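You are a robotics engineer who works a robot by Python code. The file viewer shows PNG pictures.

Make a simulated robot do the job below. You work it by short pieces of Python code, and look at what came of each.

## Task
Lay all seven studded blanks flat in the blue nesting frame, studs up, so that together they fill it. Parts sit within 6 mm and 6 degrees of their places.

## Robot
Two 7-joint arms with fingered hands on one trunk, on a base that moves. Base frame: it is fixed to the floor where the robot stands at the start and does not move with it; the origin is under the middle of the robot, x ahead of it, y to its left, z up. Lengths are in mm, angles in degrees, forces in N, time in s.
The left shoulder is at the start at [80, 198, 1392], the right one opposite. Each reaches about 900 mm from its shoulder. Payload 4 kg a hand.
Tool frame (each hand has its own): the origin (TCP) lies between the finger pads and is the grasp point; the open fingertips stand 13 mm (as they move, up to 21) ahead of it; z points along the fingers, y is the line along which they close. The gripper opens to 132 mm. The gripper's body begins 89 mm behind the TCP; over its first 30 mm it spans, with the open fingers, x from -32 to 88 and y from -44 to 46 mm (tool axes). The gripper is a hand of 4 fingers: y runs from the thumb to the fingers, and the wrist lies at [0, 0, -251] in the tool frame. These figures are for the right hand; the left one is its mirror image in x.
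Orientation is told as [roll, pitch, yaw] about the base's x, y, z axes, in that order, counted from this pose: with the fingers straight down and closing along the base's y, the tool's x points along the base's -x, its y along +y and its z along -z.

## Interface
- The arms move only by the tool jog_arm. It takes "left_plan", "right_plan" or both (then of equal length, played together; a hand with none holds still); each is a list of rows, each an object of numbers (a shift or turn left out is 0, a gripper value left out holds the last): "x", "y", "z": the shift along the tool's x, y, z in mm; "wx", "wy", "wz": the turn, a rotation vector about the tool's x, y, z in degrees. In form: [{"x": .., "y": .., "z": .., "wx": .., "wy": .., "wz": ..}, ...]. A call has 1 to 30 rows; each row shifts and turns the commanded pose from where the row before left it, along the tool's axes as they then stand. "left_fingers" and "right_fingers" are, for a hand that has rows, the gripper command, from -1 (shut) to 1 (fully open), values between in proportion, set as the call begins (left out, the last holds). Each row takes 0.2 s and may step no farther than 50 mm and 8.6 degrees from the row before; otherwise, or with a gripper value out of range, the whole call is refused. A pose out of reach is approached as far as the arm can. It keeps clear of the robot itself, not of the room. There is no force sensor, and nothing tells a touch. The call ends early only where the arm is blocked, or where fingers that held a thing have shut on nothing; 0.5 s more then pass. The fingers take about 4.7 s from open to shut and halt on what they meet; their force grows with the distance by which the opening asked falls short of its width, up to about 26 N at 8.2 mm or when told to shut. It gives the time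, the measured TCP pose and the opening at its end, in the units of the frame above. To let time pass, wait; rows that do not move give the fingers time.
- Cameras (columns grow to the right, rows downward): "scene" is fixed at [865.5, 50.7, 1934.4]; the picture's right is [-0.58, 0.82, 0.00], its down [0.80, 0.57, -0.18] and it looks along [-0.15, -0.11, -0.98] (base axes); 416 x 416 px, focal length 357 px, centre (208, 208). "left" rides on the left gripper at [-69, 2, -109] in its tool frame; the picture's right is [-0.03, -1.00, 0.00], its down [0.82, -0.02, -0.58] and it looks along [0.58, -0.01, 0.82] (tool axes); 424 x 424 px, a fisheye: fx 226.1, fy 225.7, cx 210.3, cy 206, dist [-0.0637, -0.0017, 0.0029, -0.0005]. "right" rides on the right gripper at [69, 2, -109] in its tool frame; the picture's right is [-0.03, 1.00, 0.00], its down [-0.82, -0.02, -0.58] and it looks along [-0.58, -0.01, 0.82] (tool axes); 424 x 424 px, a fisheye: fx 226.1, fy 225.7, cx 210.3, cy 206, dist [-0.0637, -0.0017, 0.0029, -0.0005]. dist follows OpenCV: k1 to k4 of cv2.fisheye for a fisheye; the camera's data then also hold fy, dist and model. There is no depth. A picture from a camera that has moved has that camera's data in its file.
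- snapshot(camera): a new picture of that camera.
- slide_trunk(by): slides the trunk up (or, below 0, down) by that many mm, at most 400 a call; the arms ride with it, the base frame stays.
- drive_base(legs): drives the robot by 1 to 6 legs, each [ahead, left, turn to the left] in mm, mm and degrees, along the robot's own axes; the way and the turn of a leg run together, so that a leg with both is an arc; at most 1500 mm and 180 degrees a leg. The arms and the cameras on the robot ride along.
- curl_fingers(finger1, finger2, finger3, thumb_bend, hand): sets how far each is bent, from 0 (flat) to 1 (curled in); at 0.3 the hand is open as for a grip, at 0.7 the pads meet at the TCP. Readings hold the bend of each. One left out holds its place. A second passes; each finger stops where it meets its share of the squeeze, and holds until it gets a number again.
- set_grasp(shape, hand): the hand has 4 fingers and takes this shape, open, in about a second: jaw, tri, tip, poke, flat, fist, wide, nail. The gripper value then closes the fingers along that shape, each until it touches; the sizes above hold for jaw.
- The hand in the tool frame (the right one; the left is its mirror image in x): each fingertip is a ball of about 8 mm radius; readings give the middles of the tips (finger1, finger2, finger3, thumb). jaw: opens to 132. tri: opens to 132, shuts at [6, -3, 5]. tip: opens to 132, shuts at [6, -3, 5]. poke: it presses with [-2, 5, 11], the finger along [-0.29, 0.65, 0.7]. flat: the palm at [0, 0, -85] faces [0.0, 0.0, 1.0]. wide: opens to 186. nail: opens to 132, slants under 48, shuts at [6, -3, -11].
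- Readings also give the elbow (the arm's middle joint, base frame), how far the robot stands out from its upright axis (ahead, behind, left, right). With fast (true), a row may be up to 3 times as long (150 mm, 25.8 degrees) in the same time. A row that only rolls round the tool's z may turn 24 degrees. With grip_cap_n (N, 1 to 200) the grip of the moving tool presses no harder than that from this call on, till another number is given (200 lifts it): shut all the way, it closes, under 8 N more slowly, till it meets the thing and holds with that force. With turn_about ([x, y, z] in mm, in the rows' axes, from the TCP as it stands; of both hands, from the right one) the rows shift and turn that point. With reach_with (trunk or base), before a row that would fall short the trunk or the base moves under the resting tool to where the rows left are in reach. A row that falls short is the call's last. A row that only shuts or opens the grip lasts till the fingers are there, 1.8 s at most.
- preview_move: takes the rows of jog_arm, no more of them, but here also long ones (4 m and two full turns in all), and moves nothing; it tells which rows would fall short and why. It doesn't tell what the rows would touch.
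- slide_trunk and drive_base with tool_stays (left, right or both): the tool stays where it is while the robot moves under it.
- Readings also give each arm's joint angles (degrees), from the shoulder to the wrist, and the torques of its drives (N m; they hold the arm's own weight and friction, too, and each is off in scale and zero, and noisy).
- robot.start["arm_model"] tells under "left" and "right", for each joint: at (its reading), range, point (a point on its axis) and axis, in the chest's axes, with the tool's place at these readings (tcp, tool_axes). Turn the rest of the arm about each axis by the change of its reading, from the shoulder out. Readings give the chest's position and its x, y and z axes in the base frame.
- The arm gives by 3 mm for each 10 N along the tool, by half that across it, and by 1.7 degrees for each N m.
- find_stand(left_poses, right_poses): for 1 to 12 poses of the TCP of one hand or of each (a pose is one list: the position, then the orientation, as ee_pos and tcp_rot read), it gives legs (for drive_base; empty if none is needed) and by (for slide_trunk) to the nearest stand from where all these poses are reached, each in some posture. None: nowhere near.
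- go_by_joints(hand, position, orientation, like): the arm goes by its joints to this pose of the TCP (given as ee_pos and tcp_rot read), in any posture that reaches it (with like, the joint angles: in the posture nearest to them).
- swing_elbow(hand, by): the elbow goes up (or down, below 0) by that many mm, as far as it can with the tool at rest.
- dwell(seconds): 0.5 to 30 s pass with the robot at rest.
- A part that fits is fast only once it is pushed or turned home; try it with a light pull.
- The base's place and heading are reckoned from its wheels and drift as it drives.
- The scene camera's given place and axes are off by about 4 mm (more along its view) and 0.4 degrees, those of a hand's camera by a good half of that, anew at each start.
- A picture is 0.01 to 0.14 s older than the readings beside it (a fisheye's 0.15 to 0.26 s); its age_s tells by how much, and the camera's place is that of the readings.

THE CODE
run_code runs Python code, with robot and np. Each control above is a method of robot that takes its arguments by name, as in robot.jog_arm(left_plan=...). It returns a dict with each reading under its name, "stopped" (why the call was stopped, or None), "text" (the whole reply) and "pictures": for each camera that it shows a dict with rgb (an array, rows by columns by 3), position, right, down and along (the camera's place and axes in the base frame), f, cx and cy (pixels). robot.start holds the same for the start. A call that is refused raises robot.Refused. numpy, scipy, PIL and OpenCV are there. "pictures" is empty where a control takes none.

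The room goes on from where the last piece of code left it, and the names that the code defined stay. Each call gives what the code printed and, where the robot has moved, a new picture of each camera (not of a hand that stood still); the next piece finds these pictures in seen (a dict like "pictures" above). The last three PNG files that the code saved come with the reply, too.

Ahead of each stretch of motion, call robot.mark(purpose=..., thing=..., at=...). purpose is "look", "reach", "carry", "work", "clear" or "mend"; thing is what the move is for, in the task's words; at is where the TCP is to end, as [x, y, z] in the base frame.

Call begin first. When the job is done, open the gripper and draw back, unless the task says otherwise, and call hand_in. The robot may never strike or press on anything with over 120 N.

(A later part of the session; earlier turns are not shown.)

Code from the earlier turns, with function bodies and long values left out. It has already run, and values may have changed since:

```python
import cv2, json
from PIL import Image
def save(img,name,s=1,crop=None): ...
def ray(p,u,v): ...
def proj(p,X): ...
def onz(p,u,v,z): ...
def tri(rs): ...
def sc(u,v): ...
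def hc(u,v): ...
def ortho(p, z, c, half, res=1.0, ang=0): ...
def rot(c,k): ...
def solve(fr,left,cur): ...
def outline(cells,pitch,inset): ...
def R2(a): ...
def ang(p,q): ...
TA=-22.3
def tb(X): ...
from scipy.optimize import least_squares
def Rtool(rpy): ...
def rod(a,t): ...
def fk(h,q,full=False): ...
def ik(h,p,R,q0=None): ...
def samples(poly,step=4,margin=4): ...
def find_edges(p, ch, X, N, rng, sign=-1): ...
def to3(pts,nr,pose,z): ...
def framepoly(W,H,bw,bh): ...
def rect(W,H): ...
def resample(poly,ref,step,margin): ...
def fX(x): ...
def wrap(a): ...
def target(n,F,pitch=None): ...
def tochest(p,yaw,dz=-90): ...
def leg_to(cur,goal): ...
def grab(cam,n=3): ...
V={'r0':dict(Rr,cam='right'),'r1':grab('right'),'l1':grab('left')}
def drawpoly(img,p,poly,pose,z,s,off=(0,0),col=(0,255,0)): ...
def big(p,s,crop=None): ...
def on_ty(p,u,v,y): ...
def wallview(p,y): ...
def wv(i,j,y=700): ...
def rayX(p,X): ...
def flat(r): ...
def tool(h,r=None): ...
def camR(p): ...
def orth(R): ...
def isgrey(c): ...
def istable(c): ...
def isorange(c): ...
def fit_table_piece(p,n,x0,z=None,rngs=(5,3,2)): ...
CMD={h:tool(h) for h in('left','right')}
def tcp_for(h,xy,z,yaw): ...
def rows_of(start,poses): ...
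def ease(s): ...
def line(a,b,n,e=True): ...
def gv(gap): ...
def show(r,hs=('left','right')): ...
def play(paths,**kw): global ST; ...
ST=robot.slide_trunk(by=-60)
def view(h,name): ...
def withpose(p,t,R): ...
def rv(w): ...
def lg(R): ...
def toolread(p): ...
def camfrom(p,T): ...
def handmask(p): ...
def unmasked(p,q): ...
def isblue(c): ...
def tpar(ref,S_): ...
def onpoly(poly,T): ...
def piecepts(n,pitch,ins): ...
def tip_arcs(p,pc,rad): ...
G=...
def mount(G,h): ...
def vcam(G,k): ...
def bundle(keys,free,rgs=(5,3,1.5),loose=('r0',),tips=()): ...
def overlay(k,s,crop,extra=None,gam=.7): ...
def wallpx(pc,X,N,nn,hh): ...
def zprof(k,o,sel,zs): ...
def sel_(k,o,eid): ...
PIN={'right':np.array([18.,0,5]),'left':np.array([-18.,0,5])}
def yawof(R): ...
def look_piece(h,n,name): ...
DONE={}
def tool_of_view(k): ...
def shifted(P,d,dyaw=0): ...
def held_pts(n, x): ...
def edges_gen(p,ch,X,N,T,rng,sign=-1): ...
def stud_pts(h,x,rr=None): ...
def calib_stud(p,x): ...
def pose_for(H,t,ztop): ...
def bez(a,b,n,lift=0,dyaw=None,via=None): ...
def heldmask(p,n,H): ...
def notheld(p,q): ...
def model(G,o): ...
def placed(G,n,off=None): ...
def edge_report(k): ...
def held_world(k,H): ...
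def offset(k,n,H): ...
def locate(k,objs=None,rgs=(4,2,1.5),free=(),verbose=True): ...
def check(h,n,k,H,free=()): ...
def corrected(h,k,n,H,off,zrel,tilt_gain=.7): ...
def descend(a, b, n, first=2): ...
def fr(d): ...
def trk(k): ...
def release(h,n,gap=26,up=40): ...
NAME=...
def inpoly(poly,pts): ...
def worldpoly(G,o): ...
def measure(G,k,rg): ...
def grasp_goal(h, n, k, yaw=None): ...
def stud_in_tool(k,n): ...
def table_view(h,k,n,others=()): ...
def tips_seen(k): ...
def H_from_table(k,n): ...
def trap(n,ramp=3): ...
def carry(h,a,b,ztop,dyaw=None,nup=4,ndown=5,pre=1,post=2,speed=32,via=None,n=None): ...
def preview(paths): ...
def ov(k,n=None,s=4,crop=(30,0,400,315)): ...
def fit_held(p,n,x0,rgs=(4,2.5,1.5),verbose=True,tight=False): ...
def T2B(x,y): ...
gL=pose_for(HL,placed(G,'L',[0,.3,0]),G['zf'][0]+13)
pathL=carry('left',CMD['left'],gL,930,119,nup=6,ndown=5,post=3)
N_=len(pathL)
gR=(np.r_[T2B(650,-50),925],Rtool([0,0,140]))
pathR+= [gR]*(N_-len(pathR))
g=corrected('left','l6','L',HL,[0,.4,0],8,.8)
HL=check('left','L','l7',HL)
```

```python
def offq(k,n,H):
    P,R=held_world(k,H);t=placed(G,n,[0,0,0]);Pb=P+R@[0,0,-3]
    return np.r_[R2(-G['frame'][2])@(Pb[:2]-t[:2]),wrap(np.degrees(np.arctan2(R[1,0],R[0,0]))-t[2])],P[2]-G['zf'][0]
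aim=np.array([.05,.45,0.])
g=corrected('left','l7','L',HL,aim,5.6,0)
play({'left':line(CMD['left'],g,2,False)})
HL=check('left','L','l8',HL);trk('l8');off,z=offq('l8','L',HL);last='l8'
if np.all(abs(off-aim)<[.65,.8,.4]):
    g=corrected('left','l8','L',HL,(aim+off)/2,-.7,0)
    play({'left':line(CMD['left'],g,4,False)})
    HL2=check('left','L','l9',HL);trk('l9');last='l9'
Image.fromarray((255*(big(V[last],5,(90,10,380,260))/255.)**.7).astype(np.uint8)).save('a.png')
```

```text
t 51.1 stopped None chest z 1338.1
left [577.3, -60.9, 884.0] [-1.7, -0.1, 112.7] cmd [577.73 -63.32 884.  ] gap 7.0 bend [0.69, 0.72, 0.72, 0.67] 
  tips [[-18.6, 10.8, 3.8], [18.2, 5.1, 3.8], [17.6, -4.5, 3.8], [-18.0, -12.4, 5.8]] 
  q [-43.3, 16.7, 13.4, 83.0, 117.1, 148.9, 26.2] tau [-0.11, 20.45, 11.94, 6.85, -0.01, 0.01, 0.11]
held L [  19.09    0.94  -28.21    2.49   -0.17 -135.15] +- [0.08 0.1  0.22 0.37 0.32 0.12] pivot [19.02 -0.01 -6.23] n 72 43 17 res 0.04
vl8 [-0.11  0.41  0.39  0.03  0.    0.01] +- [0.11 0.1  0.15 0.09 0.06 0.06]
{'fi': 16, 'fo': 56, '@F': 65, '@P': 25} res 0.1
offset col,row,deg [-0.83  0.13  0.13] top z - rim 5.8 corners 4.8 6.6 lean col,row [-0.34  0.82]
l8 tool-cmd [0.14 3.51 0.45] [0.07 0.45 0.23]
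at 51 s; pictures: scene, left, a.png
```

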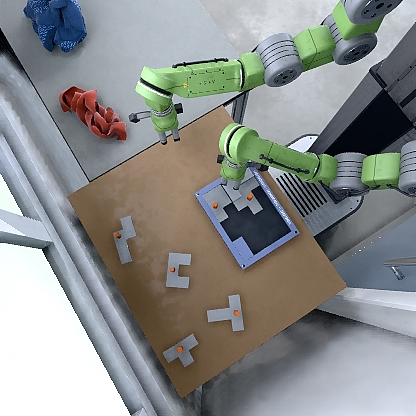

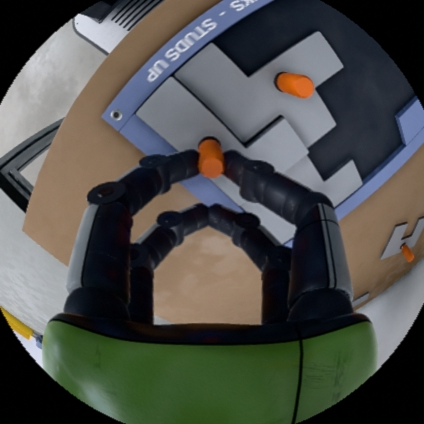

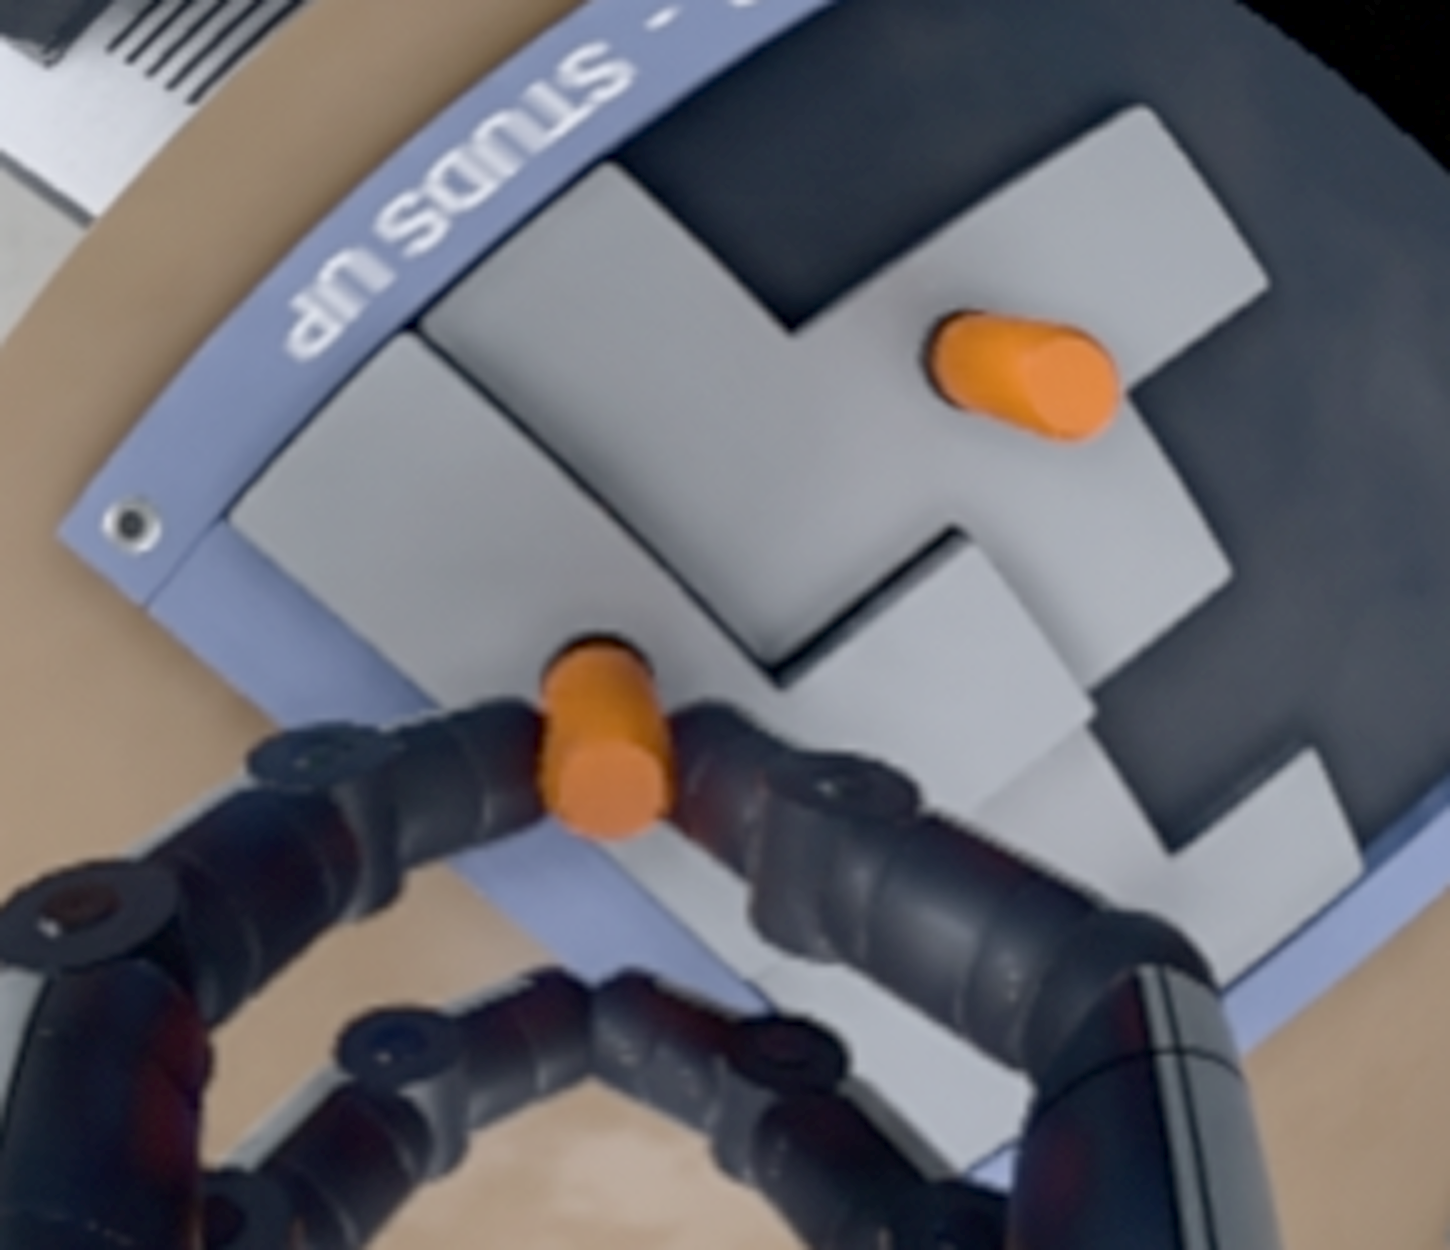

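```python
g=corrected('left','l8','L',HL,[0,.4,0.05],-.5,0)
play({'left':descend(CMD['left'],g,5,1)})
HL2=check('left','L','l9',HL);trk('l9');offset('l9','L',HL)
def zoom(k,crop=(70,10,380,270),s=5): Image.fromarray((255*(big(V[k],s,crop)/255.)**.7).astype(np.uint8)).save('a.png')
zoom('l9')
```

```text
t 52.2 stopped None chest z 1338.1
left [576.3, -62.8, 877.9] [-1.7, -0.2, 112.7] cmd [577.59 -64.21 877.69] gap 7.0 bend [0.69, 0.72, 0.72, 0.67] 
  tips [[-18.6, 10.8, 3.8], [18.2, 5.1, 3.8], [17.6, -4.5, 3.8], [-18.0, -12.4, 5.8]] 
  q [-43.5, 17.3, 12.0, 82.7, 119.0, 146.6, 28.3] tau [-0.14, 20.37, 12.3, 7.26, 0.04, 0.01, 0.13]
held L [  19.29    0.85  -28.05    2.81   -0.08 -135.26] +- [0.08 0.09 0.21 0.35 0.31 0.11] pivot [19.26 -0.23 -6.08] n 72 43 18 res 0.03
vl9 [1.1  0.13 1.69 0.02 0.04 0.01] +- [0.1  0.09 0.15 0.09 0.06 0.05]
{'fi': 16, 'fo': 53, '@F': 65, '@P': 25} res 0.11
offset col,row,deg [0.75 0.43 0.02] top z - rim 0.8 corners -0.6 1.9 lean col,row [-0.55  1.03]
l9 tool-cmd [-0.03  2.56  1.56] [0.15 0.46 0.32]
offset col,row,deg [0.94 0.52 0.14] top z - rim 0.64 corners -0.3 1.5 lean col,row [-0.26  0.86]
at 52 s; pictures: scene, left, a.png
```

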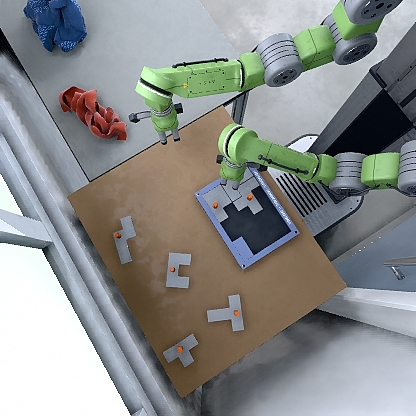

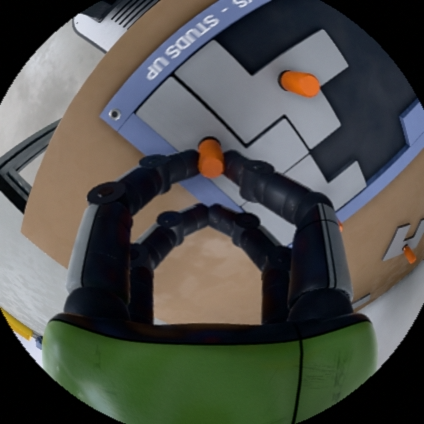

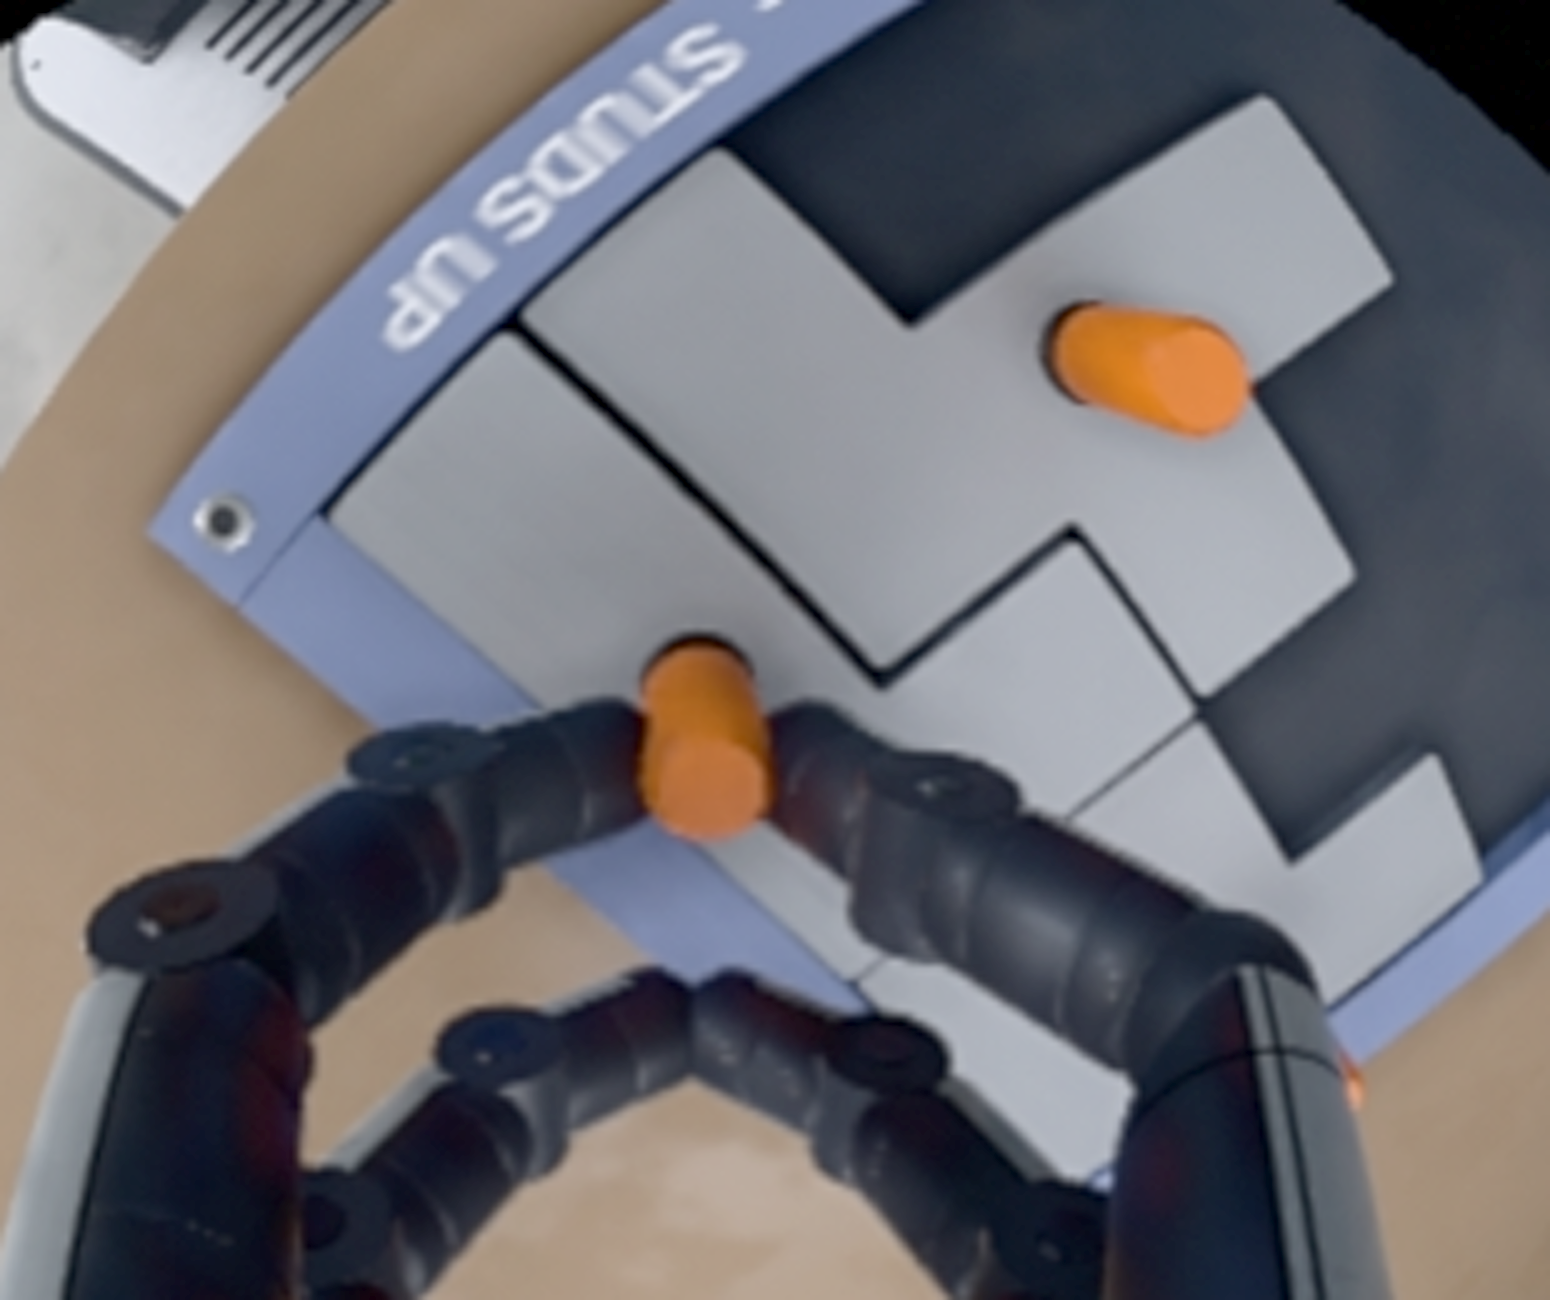

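```python
play({'left':[shifted(CMD['left'],[0,0,-1.5])]})
release('left','L');DONE['L']=1;G['@L']=np.array([.7,.6,.05])
view('left','l10');locate('l10',['fi','fo','@F','@P','@L'],free=['@F']);edge_report('l10');ov('l10');import shutil;shutil.copy('a.png','b.png');zoom('l10')
```

```text
t 52.7 stopped None chest z 1338.1
left [576.5, -64.4, 877.1] [-1.8, -0.2, 112.6] cmd [577.59 -64.21 876.19] gap 7.4 bend [0.69, 0.72, 0.72, 0.67] 
  tips [[-18.6, 10.8, 3.8], [18.2, 5.1, 3.8], [17.6, -4.5, 3.8], [-18.0, -12.4, 5.8]] 
  q [-43.5, 17.4, 11.7, 82.7, 119.4, 146.1, 28.7] tau [-0.25, 20.67, 12.2, 6.74, 0.01, 0.15, 0.08]
t 55.6 stopped None chest z 1338.1
left [576.5, -62.4, 916.9] [-1.8, -0.2, 112.7] cmd [577.59 -64.21 916.19] gap 27.1 bend [0.62, 0.63, 0.63, 0.61] 
  tips [[-18.3, 21.5, 4.6], [17.8, 20.2, 4.3], [17.8, -21.1, 5.1], [-17.3, -21.8, 5.3]] 
  q [-43.5, 14.5, 21.9, 80.6, 107.5, 159.9, 16.7] tau [0.5, 19.55, 11.42, 6.23, -0.08, 0.08, 0.07]
vl10 [ 0.46 -0.32 -1.13 -0.05  0.01  0.03] +- [0.16 0.17 0.22 0.09 0.08 0.06]
@F [ 0.27 -0.03 -0.17] +- [0.16 0.13 0.16]
{'fi': 17, 'fo': 74, '@F': 65, '@P': 27} res 0.06
l10 fi {0: (17, 0.1)}
l10 fo {0: (24, 0.07), 1: (20, 0.1), 2: (30, 0.14)}
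l10 @F {0: (20, 0.09), 1: (9, 0.03), 6: (9, 0.08), 7: (9, 0.12), 8: (9, 0.21), 9: (9, 0.02)}
l10 @P {1: (9, 0.06), 2: (9, 0.64), 3: (9, 0.17)}
at 56 s; pictures: scene, left, b.png, a.png
```

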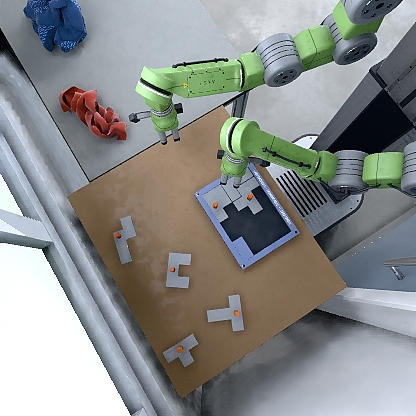

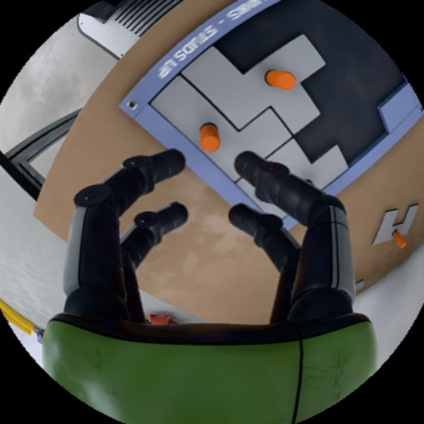

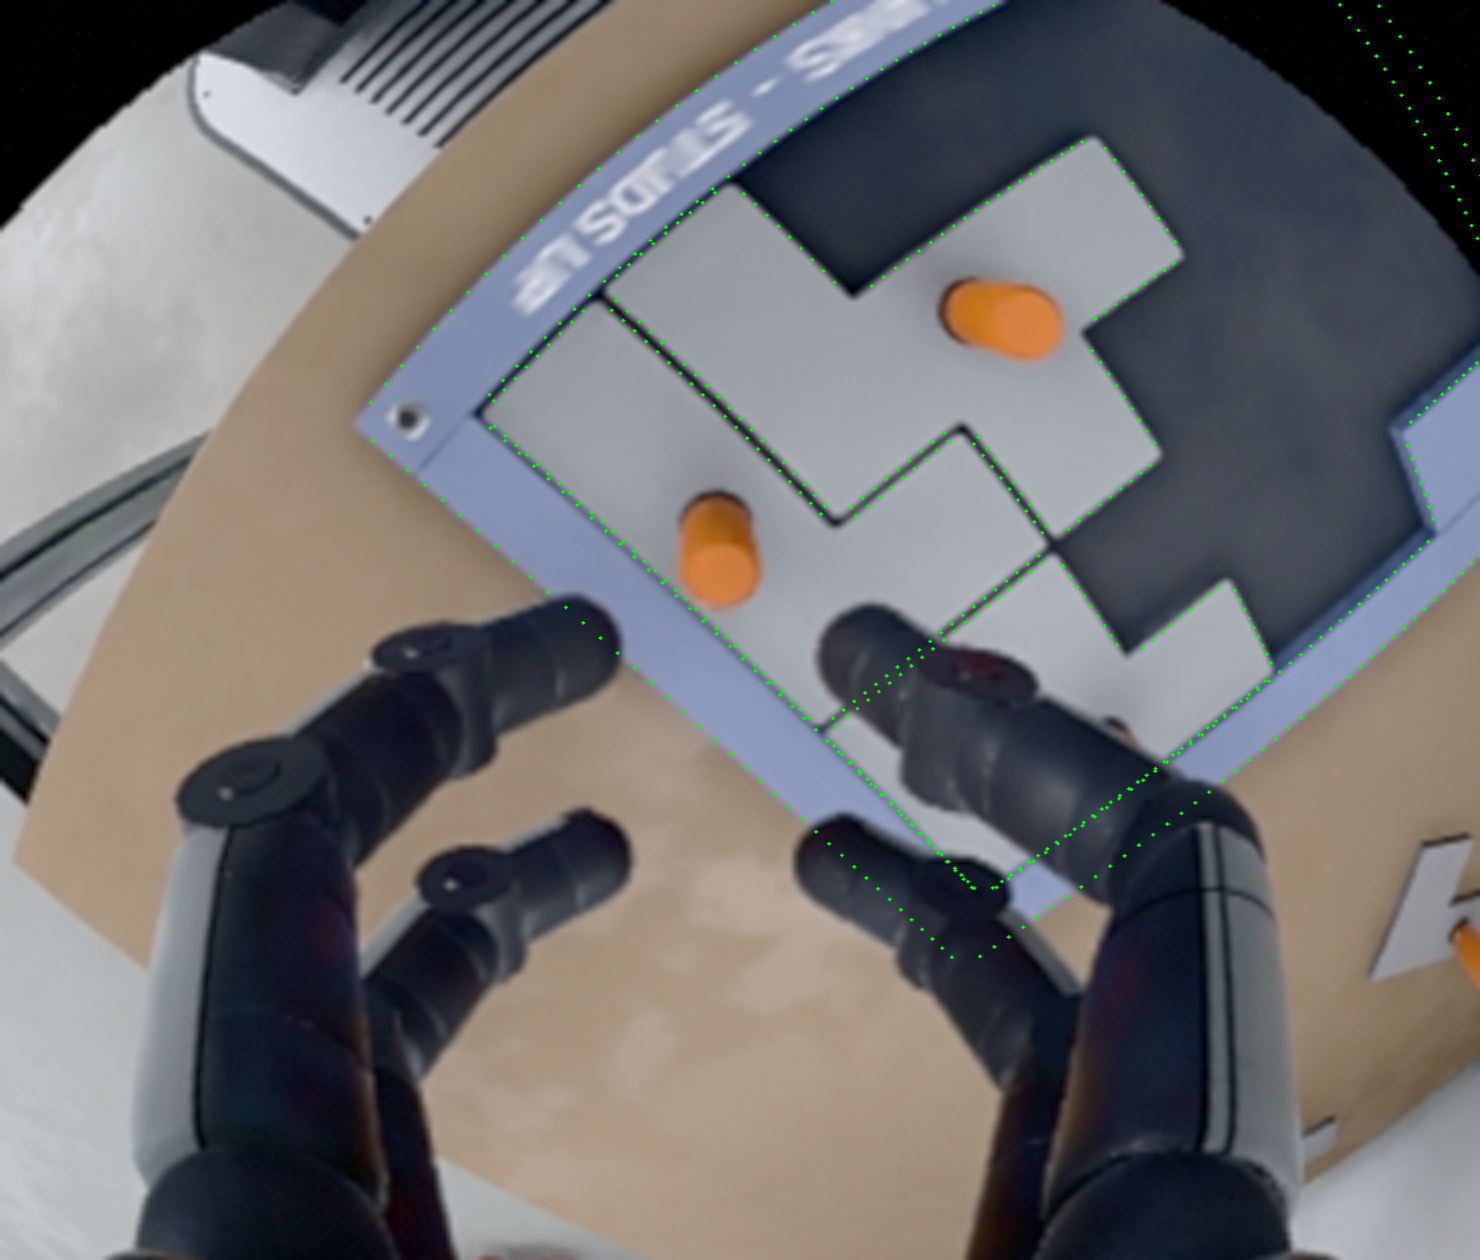

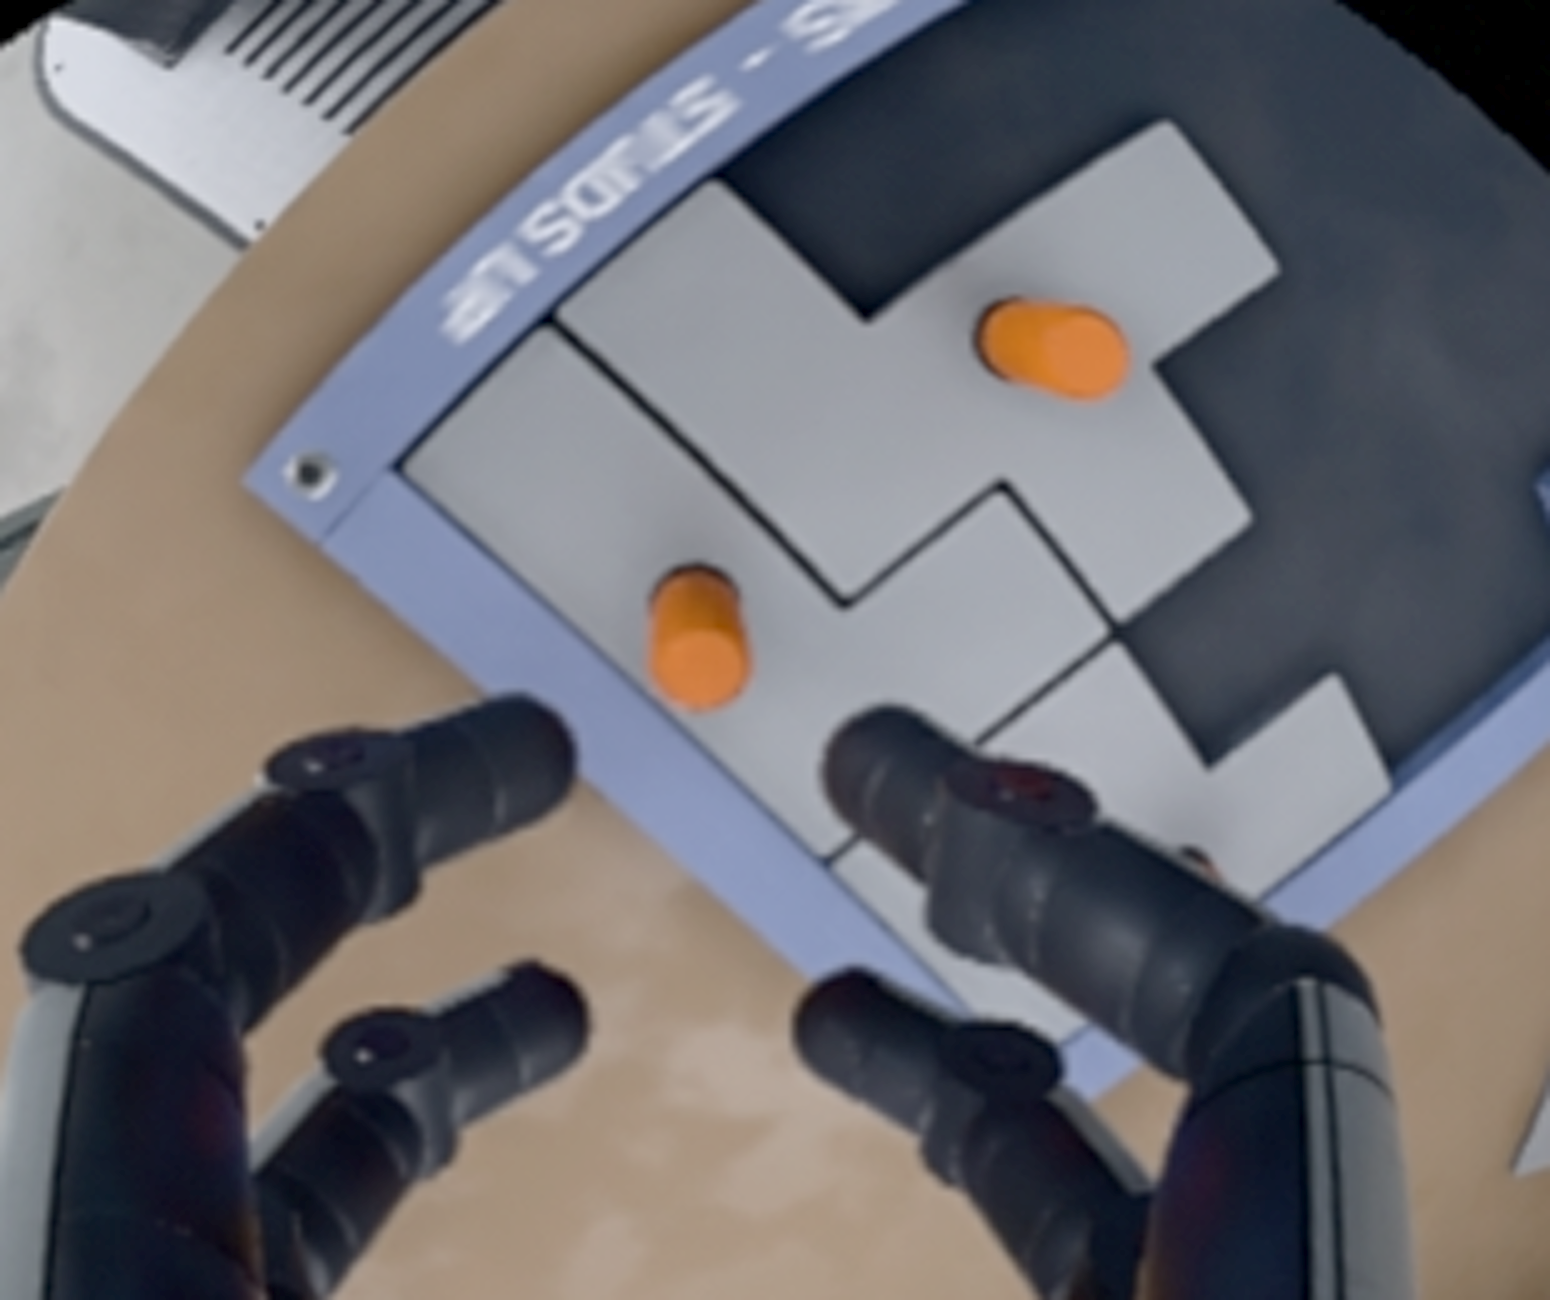

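```python
print(ST['stands out'],ST['robot x, y, heading'],tb(ST['robot x, y, heading']),tb(ST['left_elbow']),tb(ST['right_elbow']))
p=view('right','r24');Image.fromarray((255*(big(p,5,(80,200,340,340))/255.)**.6).astype(np.uint8)).save('a.png')
stand=np.r_[T2B(292,250),-22.4]
for h,n,psi in(('left','U',-127),('left','T5',-115),('right','N',205),('left','T4',-151)):
    t=placed(G,n,[0,0,0]);turn=wrap(t[2]-G[n][2]);turn=turn+360 if n=='T4' and turn<0 else turn
    for P_,ps in((G[n],psi),(t,psi+turn)):
        yaw=TA+ps+(180 if h=='left' else 0);tc=tcp_for(h,P_,873,yaw)[0]
        q0=np.array([0,0,40,70,125,140,np.clip(50+(ps if h=='left' else -ps),-160,160)])
        q,e=ik(h,*tochest(tc,yaw,-53),q0);el=fk(h,q,True)[2][2]
        print(h,n,round(ps),q.round(),round(e,1),'j3 point',(np.array([292,250])+el[:2]).round())
```

```text
[604.0, 275.0, 292.0, 391.0] [228.4, 201.7, -22.1] [135. 273.] [342. 352.] [355.  36.]
left U -127 [-18.  14.  39.  48. 136. 126. -63.] 0.0 j3 point [409. 435.]
left U 0 [-19. -44.  39. 116. 122. 145.  51.] 0.0 j3 point [260. 486.]
left T5 -115 [  7. -19.  62.  62. 131. 133. -80.] 0.0 j3 point [317. 441.]
left T5 0 [-27. -36.  56.  89. 125. 141.  63.] 0.0 j3 point [283. 493.]
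right N 205 [  -7.   35.   20.   39.  141.  116. -147.] 0.0 j3 point [467.  65.]
right N 38 [-61. -33.  59.  83. 127. 139.  59.] 0.0 j3 point [325. -28.]
left T4 -151 [   5.   42.    9.   44.  141.  116. -105.] 0.0 j3 point [482. 458.]
left T4 30 [-32. -34.  56.  87. 125. 141.  97.] 0.0 j3 point [291. 497.]
at 56 s; pictures: a.png
```

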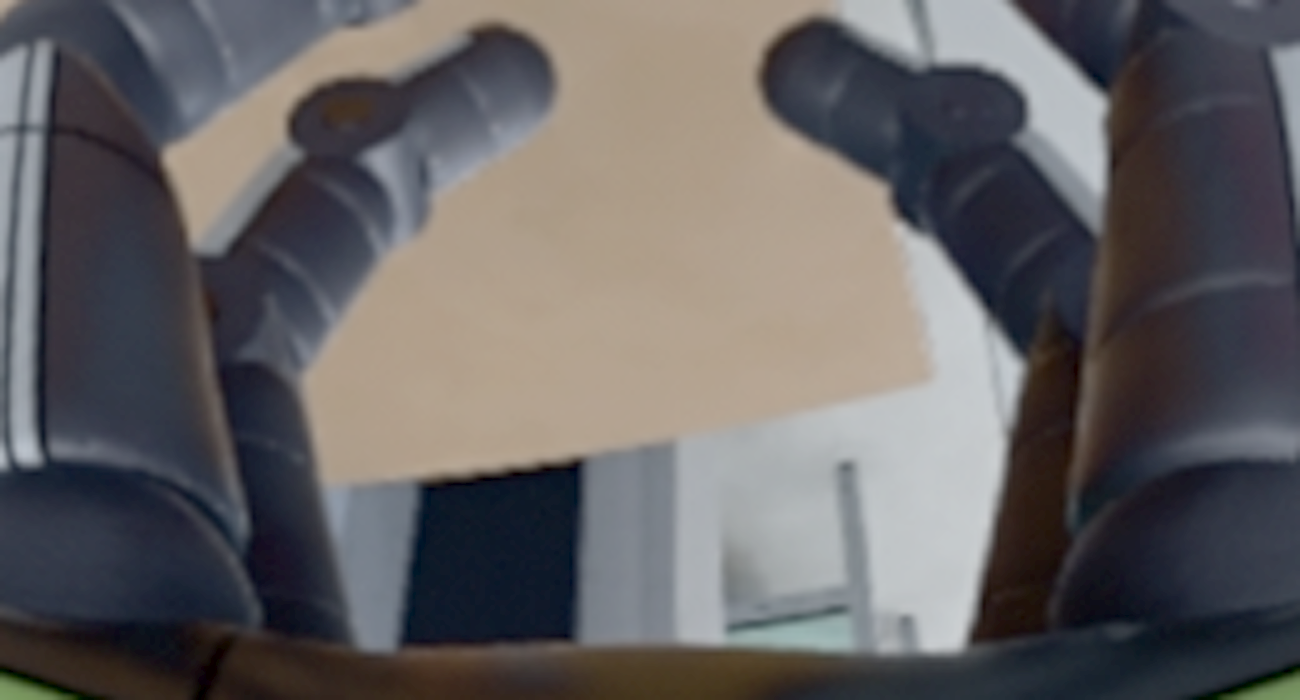

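```python
b0=np.array(ST['robot x, y, heading']);stand[2]=b0[2];l=leg_to(b0,stand);print(l)
robot.mark(purpose='reach',thing=NAME['U'],at=[*map(float,G['U'][:2]),871])
ST=robot.drive_base(legs=[l]);b1=np.array(ST['robot x, y, heading']);print(b1,tb(b1),ST['stands out'])
for h in CMD:
    t,R=CMD[h];dR=rv([0,0,b1[2]-b0[2]]);CMD[h]=(dR@(t-np.r_[b0[:2],0])+np.r_[b1[:2],0],dR@R)
show(ST)
```

```text
[157.1361784739631, -23.83123984667841, 0.0]
[364.  119.7 -21.8] [291. 249.] [606.0, 275.0, 292.0, 391.0]
t 57.8 stopped None chest z 1337.8
left [714.3, -142.6, 917.0] [-1.9, -0.1, 112.8] cmd [ 714.57 -144.38  916.19] gap 27.1 bend [0.62, 0.63, 0.63, 0.61] 
  tips [[-18.3, 21.5, 4.6], [17.8, 20.2, 4.3], [17.8, -21.1, 5.1], [-17.3, -21.8, 5.3]] 
  q [-43.6, 14.3, 22.1, 80.7, 107.2, 160.0, 16.6] tau [-0.24, 18.29, 11.98, 6.67, -0.1, 0.1, 0.08]
right [720.4, -373.6, 924.1] [0.1, -0.2, 140.2] cmd [ 720.6  -373.05  925.  ] gap 25.0 bend [0.62, 0.62, 0.62, 0.62] 
  tips [[17.6, 20.0, 5.1], [-17.8, 20.3, 3.4], [-17.8, -20.9, 5.3], [18.0, -21.0, 5.0]] 
  q [16.3, -9.0, 77.1, 34.9, 133.2, 129.6, -135.0] tau [-0.28, 12.81, 12.37, 6.98, -0.05, 0.06, -0.1]
at 58 s; pictures: scene, right, left
```

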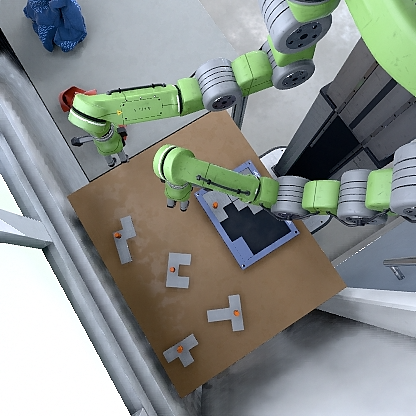

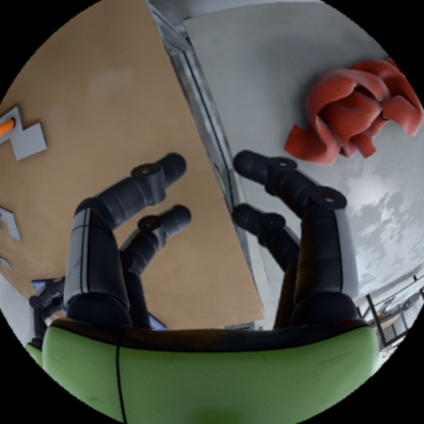

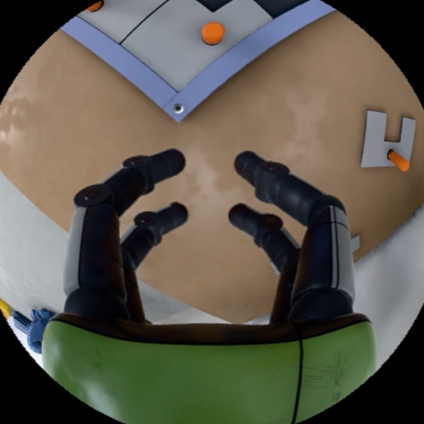

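```python
view('left','l11');view('right','r25')
def register(k,objs,rgs=(10,7,4,2,1.5)):
    p=V[k];p['objs']=objs;G['v'+k]=np.zeros(6)
    for rg in rgs:
        M=measure(G,k,rg)
        def f(x):
            g=dict(G);g['v'+k]=x;pc=vcam(g,k);e=np.concatenate([np.sum((proj(pc,model(g,o)[0][ok])-q)*nn,1) for o,ok,q,nn in M])
            return np.r_[np.sign(e)*np.sqrt(np.log1p((e/(rg/6))**2))*.5,x/[8,8,1,.1,.1,1]]
        G['v'+k]=least_squares(f,G['v'+k]).x
    print(G['v'+k],{o:int(ok.sum()) for o,ok,q,nn in M});edge_report(k)
register('l11',['fo','@P','U']);ov('l11',None,3,(0,0,424,315))
```

```text
[ 0.99 -1.26  0.27 -0.05  0.04 -0.12] {'fo': 62, '@P': 27, 'U': 102}
l11 fo {1: (28, 0.03), 2: (34, 0.01)}
l11 @P {1: (5, 0.22), 2: (4, 0.11), 3: (3, 0.27), 4: (15, -0.12)}
l11 U {0: (19, -0.03), 1: (18, 0.59), 2: (9, -0.03), 3: (9, 0.23), 4: (9, 0.05), 5: (9, 0.25), 6: (9, 0.09), 7: (20, 0.27)}
at 58 s; pictures: a.png
```

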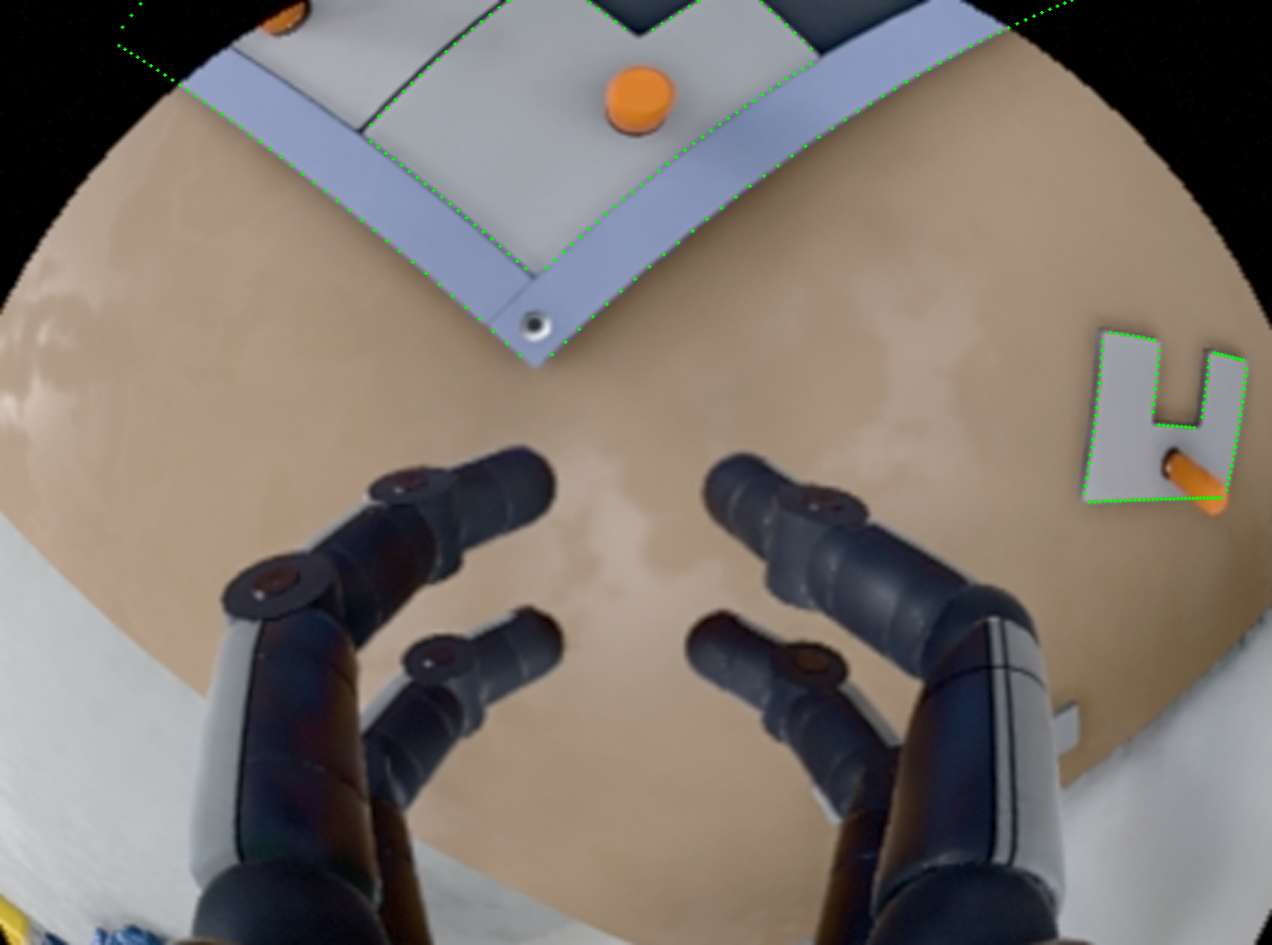

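```python
def farview(p,x):
    ys=np.arange(800,-800,-2.);zs=np.arange(1400,700,-2.);A,Z=np.meshgrid(ys,zs)
    e=R2(TA);X=np.stack([e[0,0]*x+e[0,1]*A,e[1,0]*x+e[1,1]*A,Z],-1);uv=proj(p,X).astype(np.float32)
    im=np.clip(cv2.remap(np.asarray(p['rgb'],np.float32),uv[...,0],uv[...,1],cv2.INTER_CUBIC),0,255).astype(np.uint8)
    for z in range(800,1400,100):cv2.putText(im,'-'+str(z),(0,(1400-z)//2+4),0,.4,(255,0,0),1)
    return im
ks=['s0','r0','r1','r16','l11','l10','l6','r25']
Image.fromarray(np.vstack([np.hstack([farview(V[k],1050) for k in ks[i:i+2]]) for i in(0,2,4,6)])).save('w.png')
```

```text
at 58 s; pictures: w.png
```

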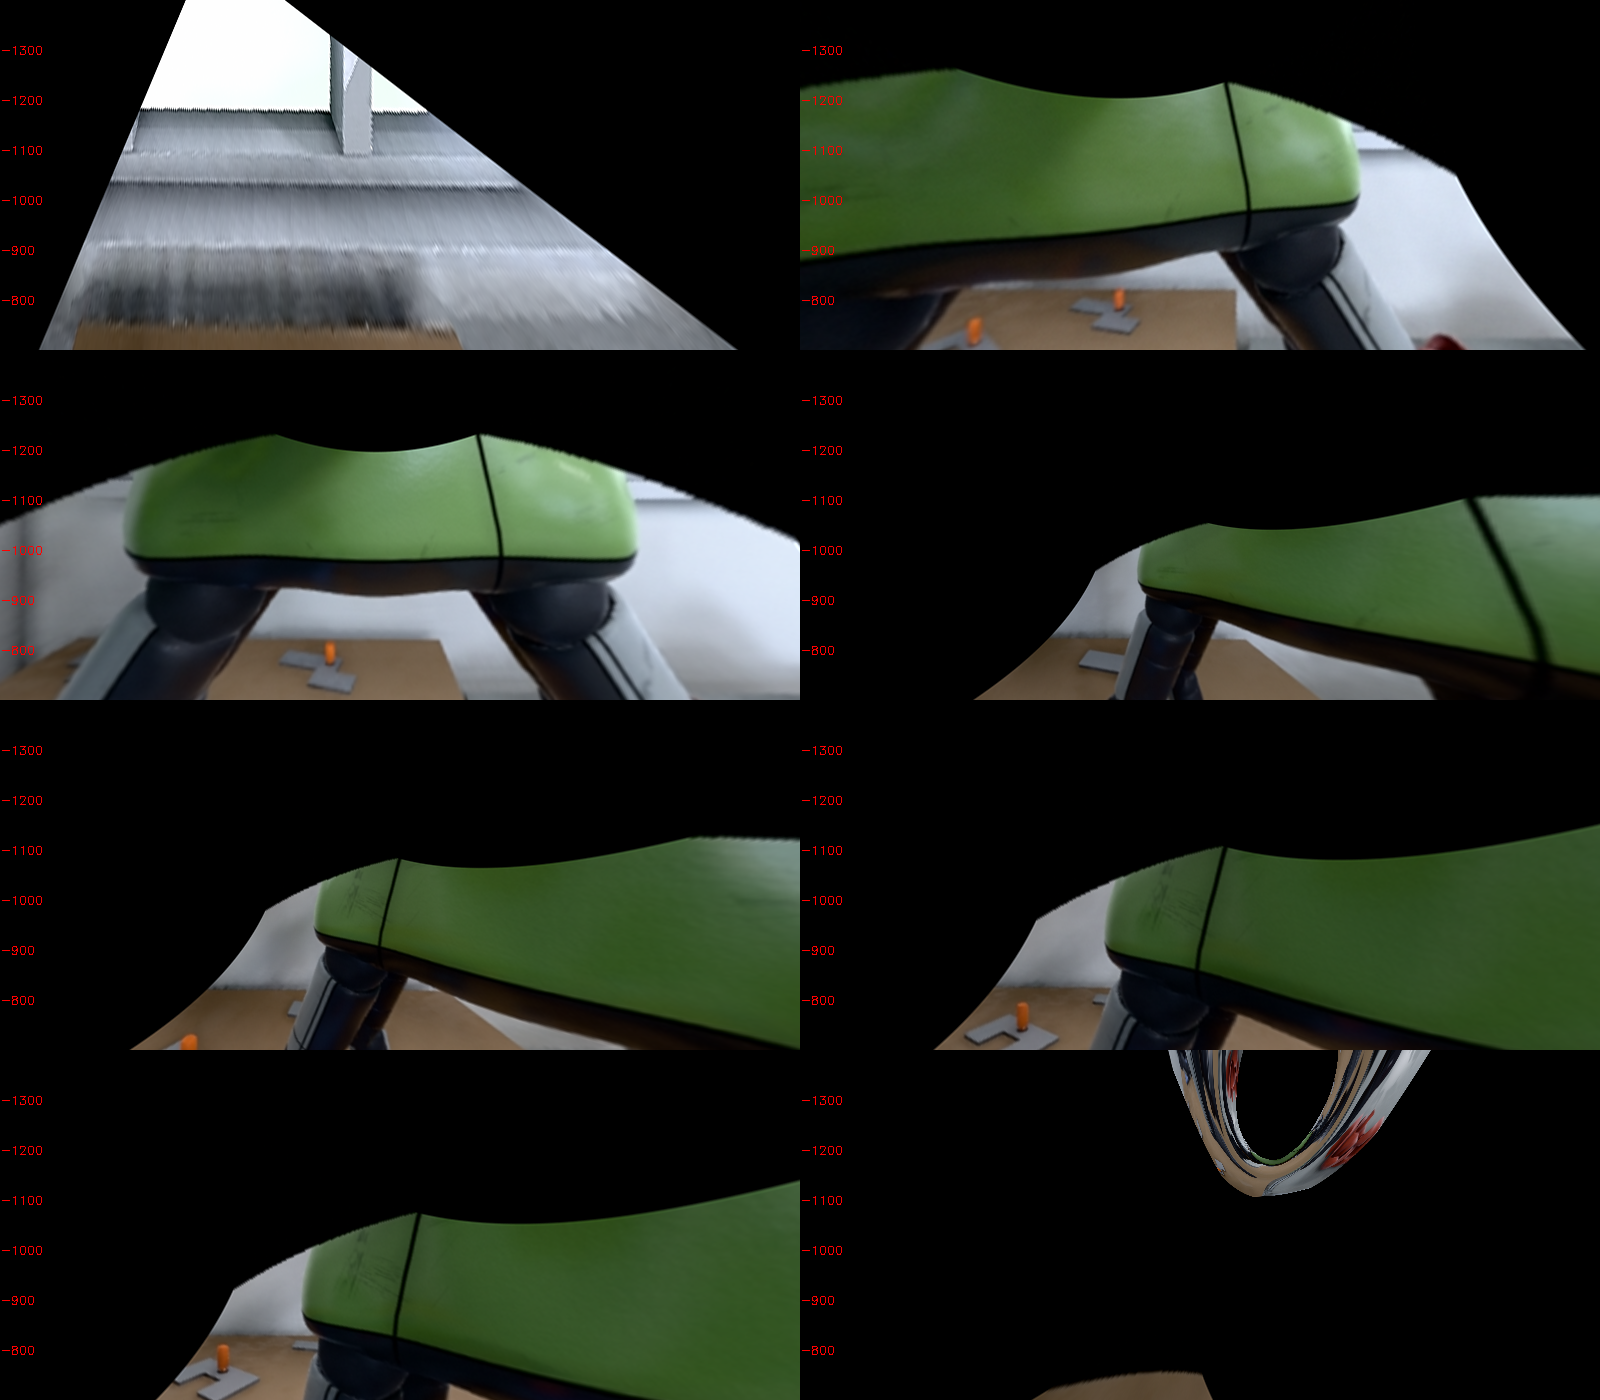

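```python
def grip_pose(h,xy,zpin,yaw,lean=0):
    R=Rtool([0,0,yaw])@rv([0,lean if h=='right' else -lean,0]);return np.r_[xy[:2],zpin]-R@PIN[h],R
def wrist(P): w=P[0]+P[1]@[0,0,-251];return np.r_[tb(w),round(w[2])]
ZP=G['zt'][0]+22.3
gL=grip_pose('left',G['U'][:2]-[.7,.5],ZP+26,30.85);gR=grip_pose('right',G['N'][:2]-[.5,0],ZP+28,184.5,9)
pathL=carry('left',CMD['left'],gL,916,-82,pre=0,post=2,ndown=5,nup=1);N_=len(pathL)
pathR=carry('right',CMD['right'],gR,925,44,pre=2,post=2,ndown=5,nup=1,n=N_-4)
for a,b in zip(pathL,pathR):print(wrist(a),wrist(b))
r=preview({'left':pathL,'right':pathR})
```

```text
[ 712.  134. 1167.] [ 808.  -72. 1176.]
[ 719.  141. 1167.] [ 808.  -72. 1176.]
[ 730.  154. 1167.] [ 810.  -67. 1176.]
[ 744.  168. 1167.] [ 815.  -56. 1176.]
[ 757.  183. 1167.] [ 824.  -38. 1176.]
[ 770.  198. 1167.] [ 834.  -17. 1176.]
[ 783.  213. 1167.] [ 844.    5. 1175.]
[ 797.  229. 1167.] [ 855.   26. 1175.]
[ 810.  246. 1167.] [ 865.   47. 1175.]
[ 825.  262. 1167.] [ 876.   68. 1174.]
[ 837.  277. 1165.] [ 885.   87. 1170.]
[ 845.  285. 1160.] [ 891.   98. 1163.]
[ 848.  289. 1154.] [ 893.  102. 1154.]
[ 848.  289. 1149.] [ 893.  102. 1146.]
[ 848.  289. 1147.] [ 893.  102. 1143.]
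preview: every row is in reach
left fingertips at the last pose, as now bent (base frame): [[898.0, -26.0, 891.0], [867.0, -45.0, 891.0], [889.0, -81.0, 891.0], [920.0, -63.0, 891.0]]
right fingertips at the last pose, as now bent (base frame): [[925.0, -261.0, 891.0], [889.0, -265.0, 886.0], [886.0, -223.0, 886.0], [922.0, -220.0, 891.0]]
at 58 s; pictures: scene
```

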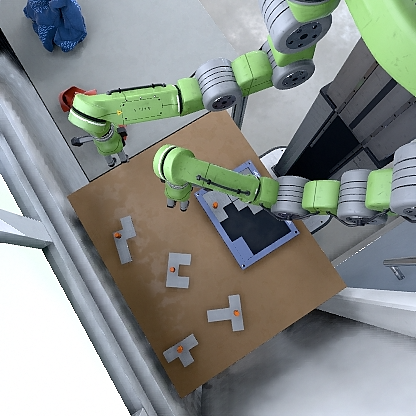

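```python
robot.mark(purpose='reach',thing=NAME['U'],at=(gL[0]-[0,0,26]).tolist())
play({'left':pathL,'right':pathR});print(ST['stands out'])
dU=table_view('left','l12','U');dN=table_view('right','r26','N')
Image.fromarray(np.hstack([overlay('l12',3,(70,20,350,300)),overlay('r26',3,(70,20,350,300))])).save('a.png')
```

```text
t 61.6 stopped None chest z 1338.5
left [893.2, -53.4, 895.0] [0.3, 0.1, 30.9] cmd [893.82 -54.35 895.95] gap 27.1 bend [0.62, 0.63, 0.63, 0.61] 
  tips [[-18.3, 21.5, 4.6], [17.8, 20.2, 4.3], [17.8, -21.1, 5.1], [-17.7, -21.8, 5.3]] 
  q [-18.8, 17.2, 29.4, 61.3, 127.2, 138.5, -71.2] tau [0.37, 20.97, 12.8, 6.8, -0.02, 0.04, 0.1]
right [905.9, -241.9, 893.7] [-0.4, 8.7, -175.7] cmd [ 904.47 -241.21  895.07] gap 25.0 bend [0.62, 0.62, 0.62, 0.62] 
  tips [[17.6, 20.0, 5.1], [-17.8, 20.3, 3.4], [-17.8, -20.9, 5.3], [18.0, -21.0, 5.0]] 
  q [-5.0, 15.2, 52.9, 28.1, 149.3, 106.8, -145.0] tau [0.02, 17.36, 12.34, 6.96, 0.14, -0.09, -0.1]
[708.0, 275.0, 283.0, 275.0]
vl12 [ 1.93 -0.86  0.23  0.    0.   -0.03] +- [0.65 0.56 0.22 0.08 0.07 0.16]
U [909.58 -44.39  30.81] +- [0.61 0.58 0.2 ]
{'fi': 24, 'fo': 41, 'U': 93} res 0.11
l12 tool-cmd [ 1.55  0.57 -0.87] [0.18 0.21 0.02]
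stud - pinch (tool) [ 0.94  0.63 25.11]
vr26 [ 1.06 -0.4  -0.77 -0.09 -0.07 -0.1 ] +- [0.93 1.14 0.34 0.07 0.09 0.14]
N [ 923.01 -239.1  -125.73] +- [0.91 1.11 0.18]
{'fi': 34, 'fo': 23, 'N': 43} res 0.06
r26 tool-cmd [ 2.2  -1.63 -1.79] [ 0.22  0.24 -0.21]
stud - pinch (tool) [-5.95 -2.39 25.54]
at 62 s; pictures: scene, right, left, a.png
```

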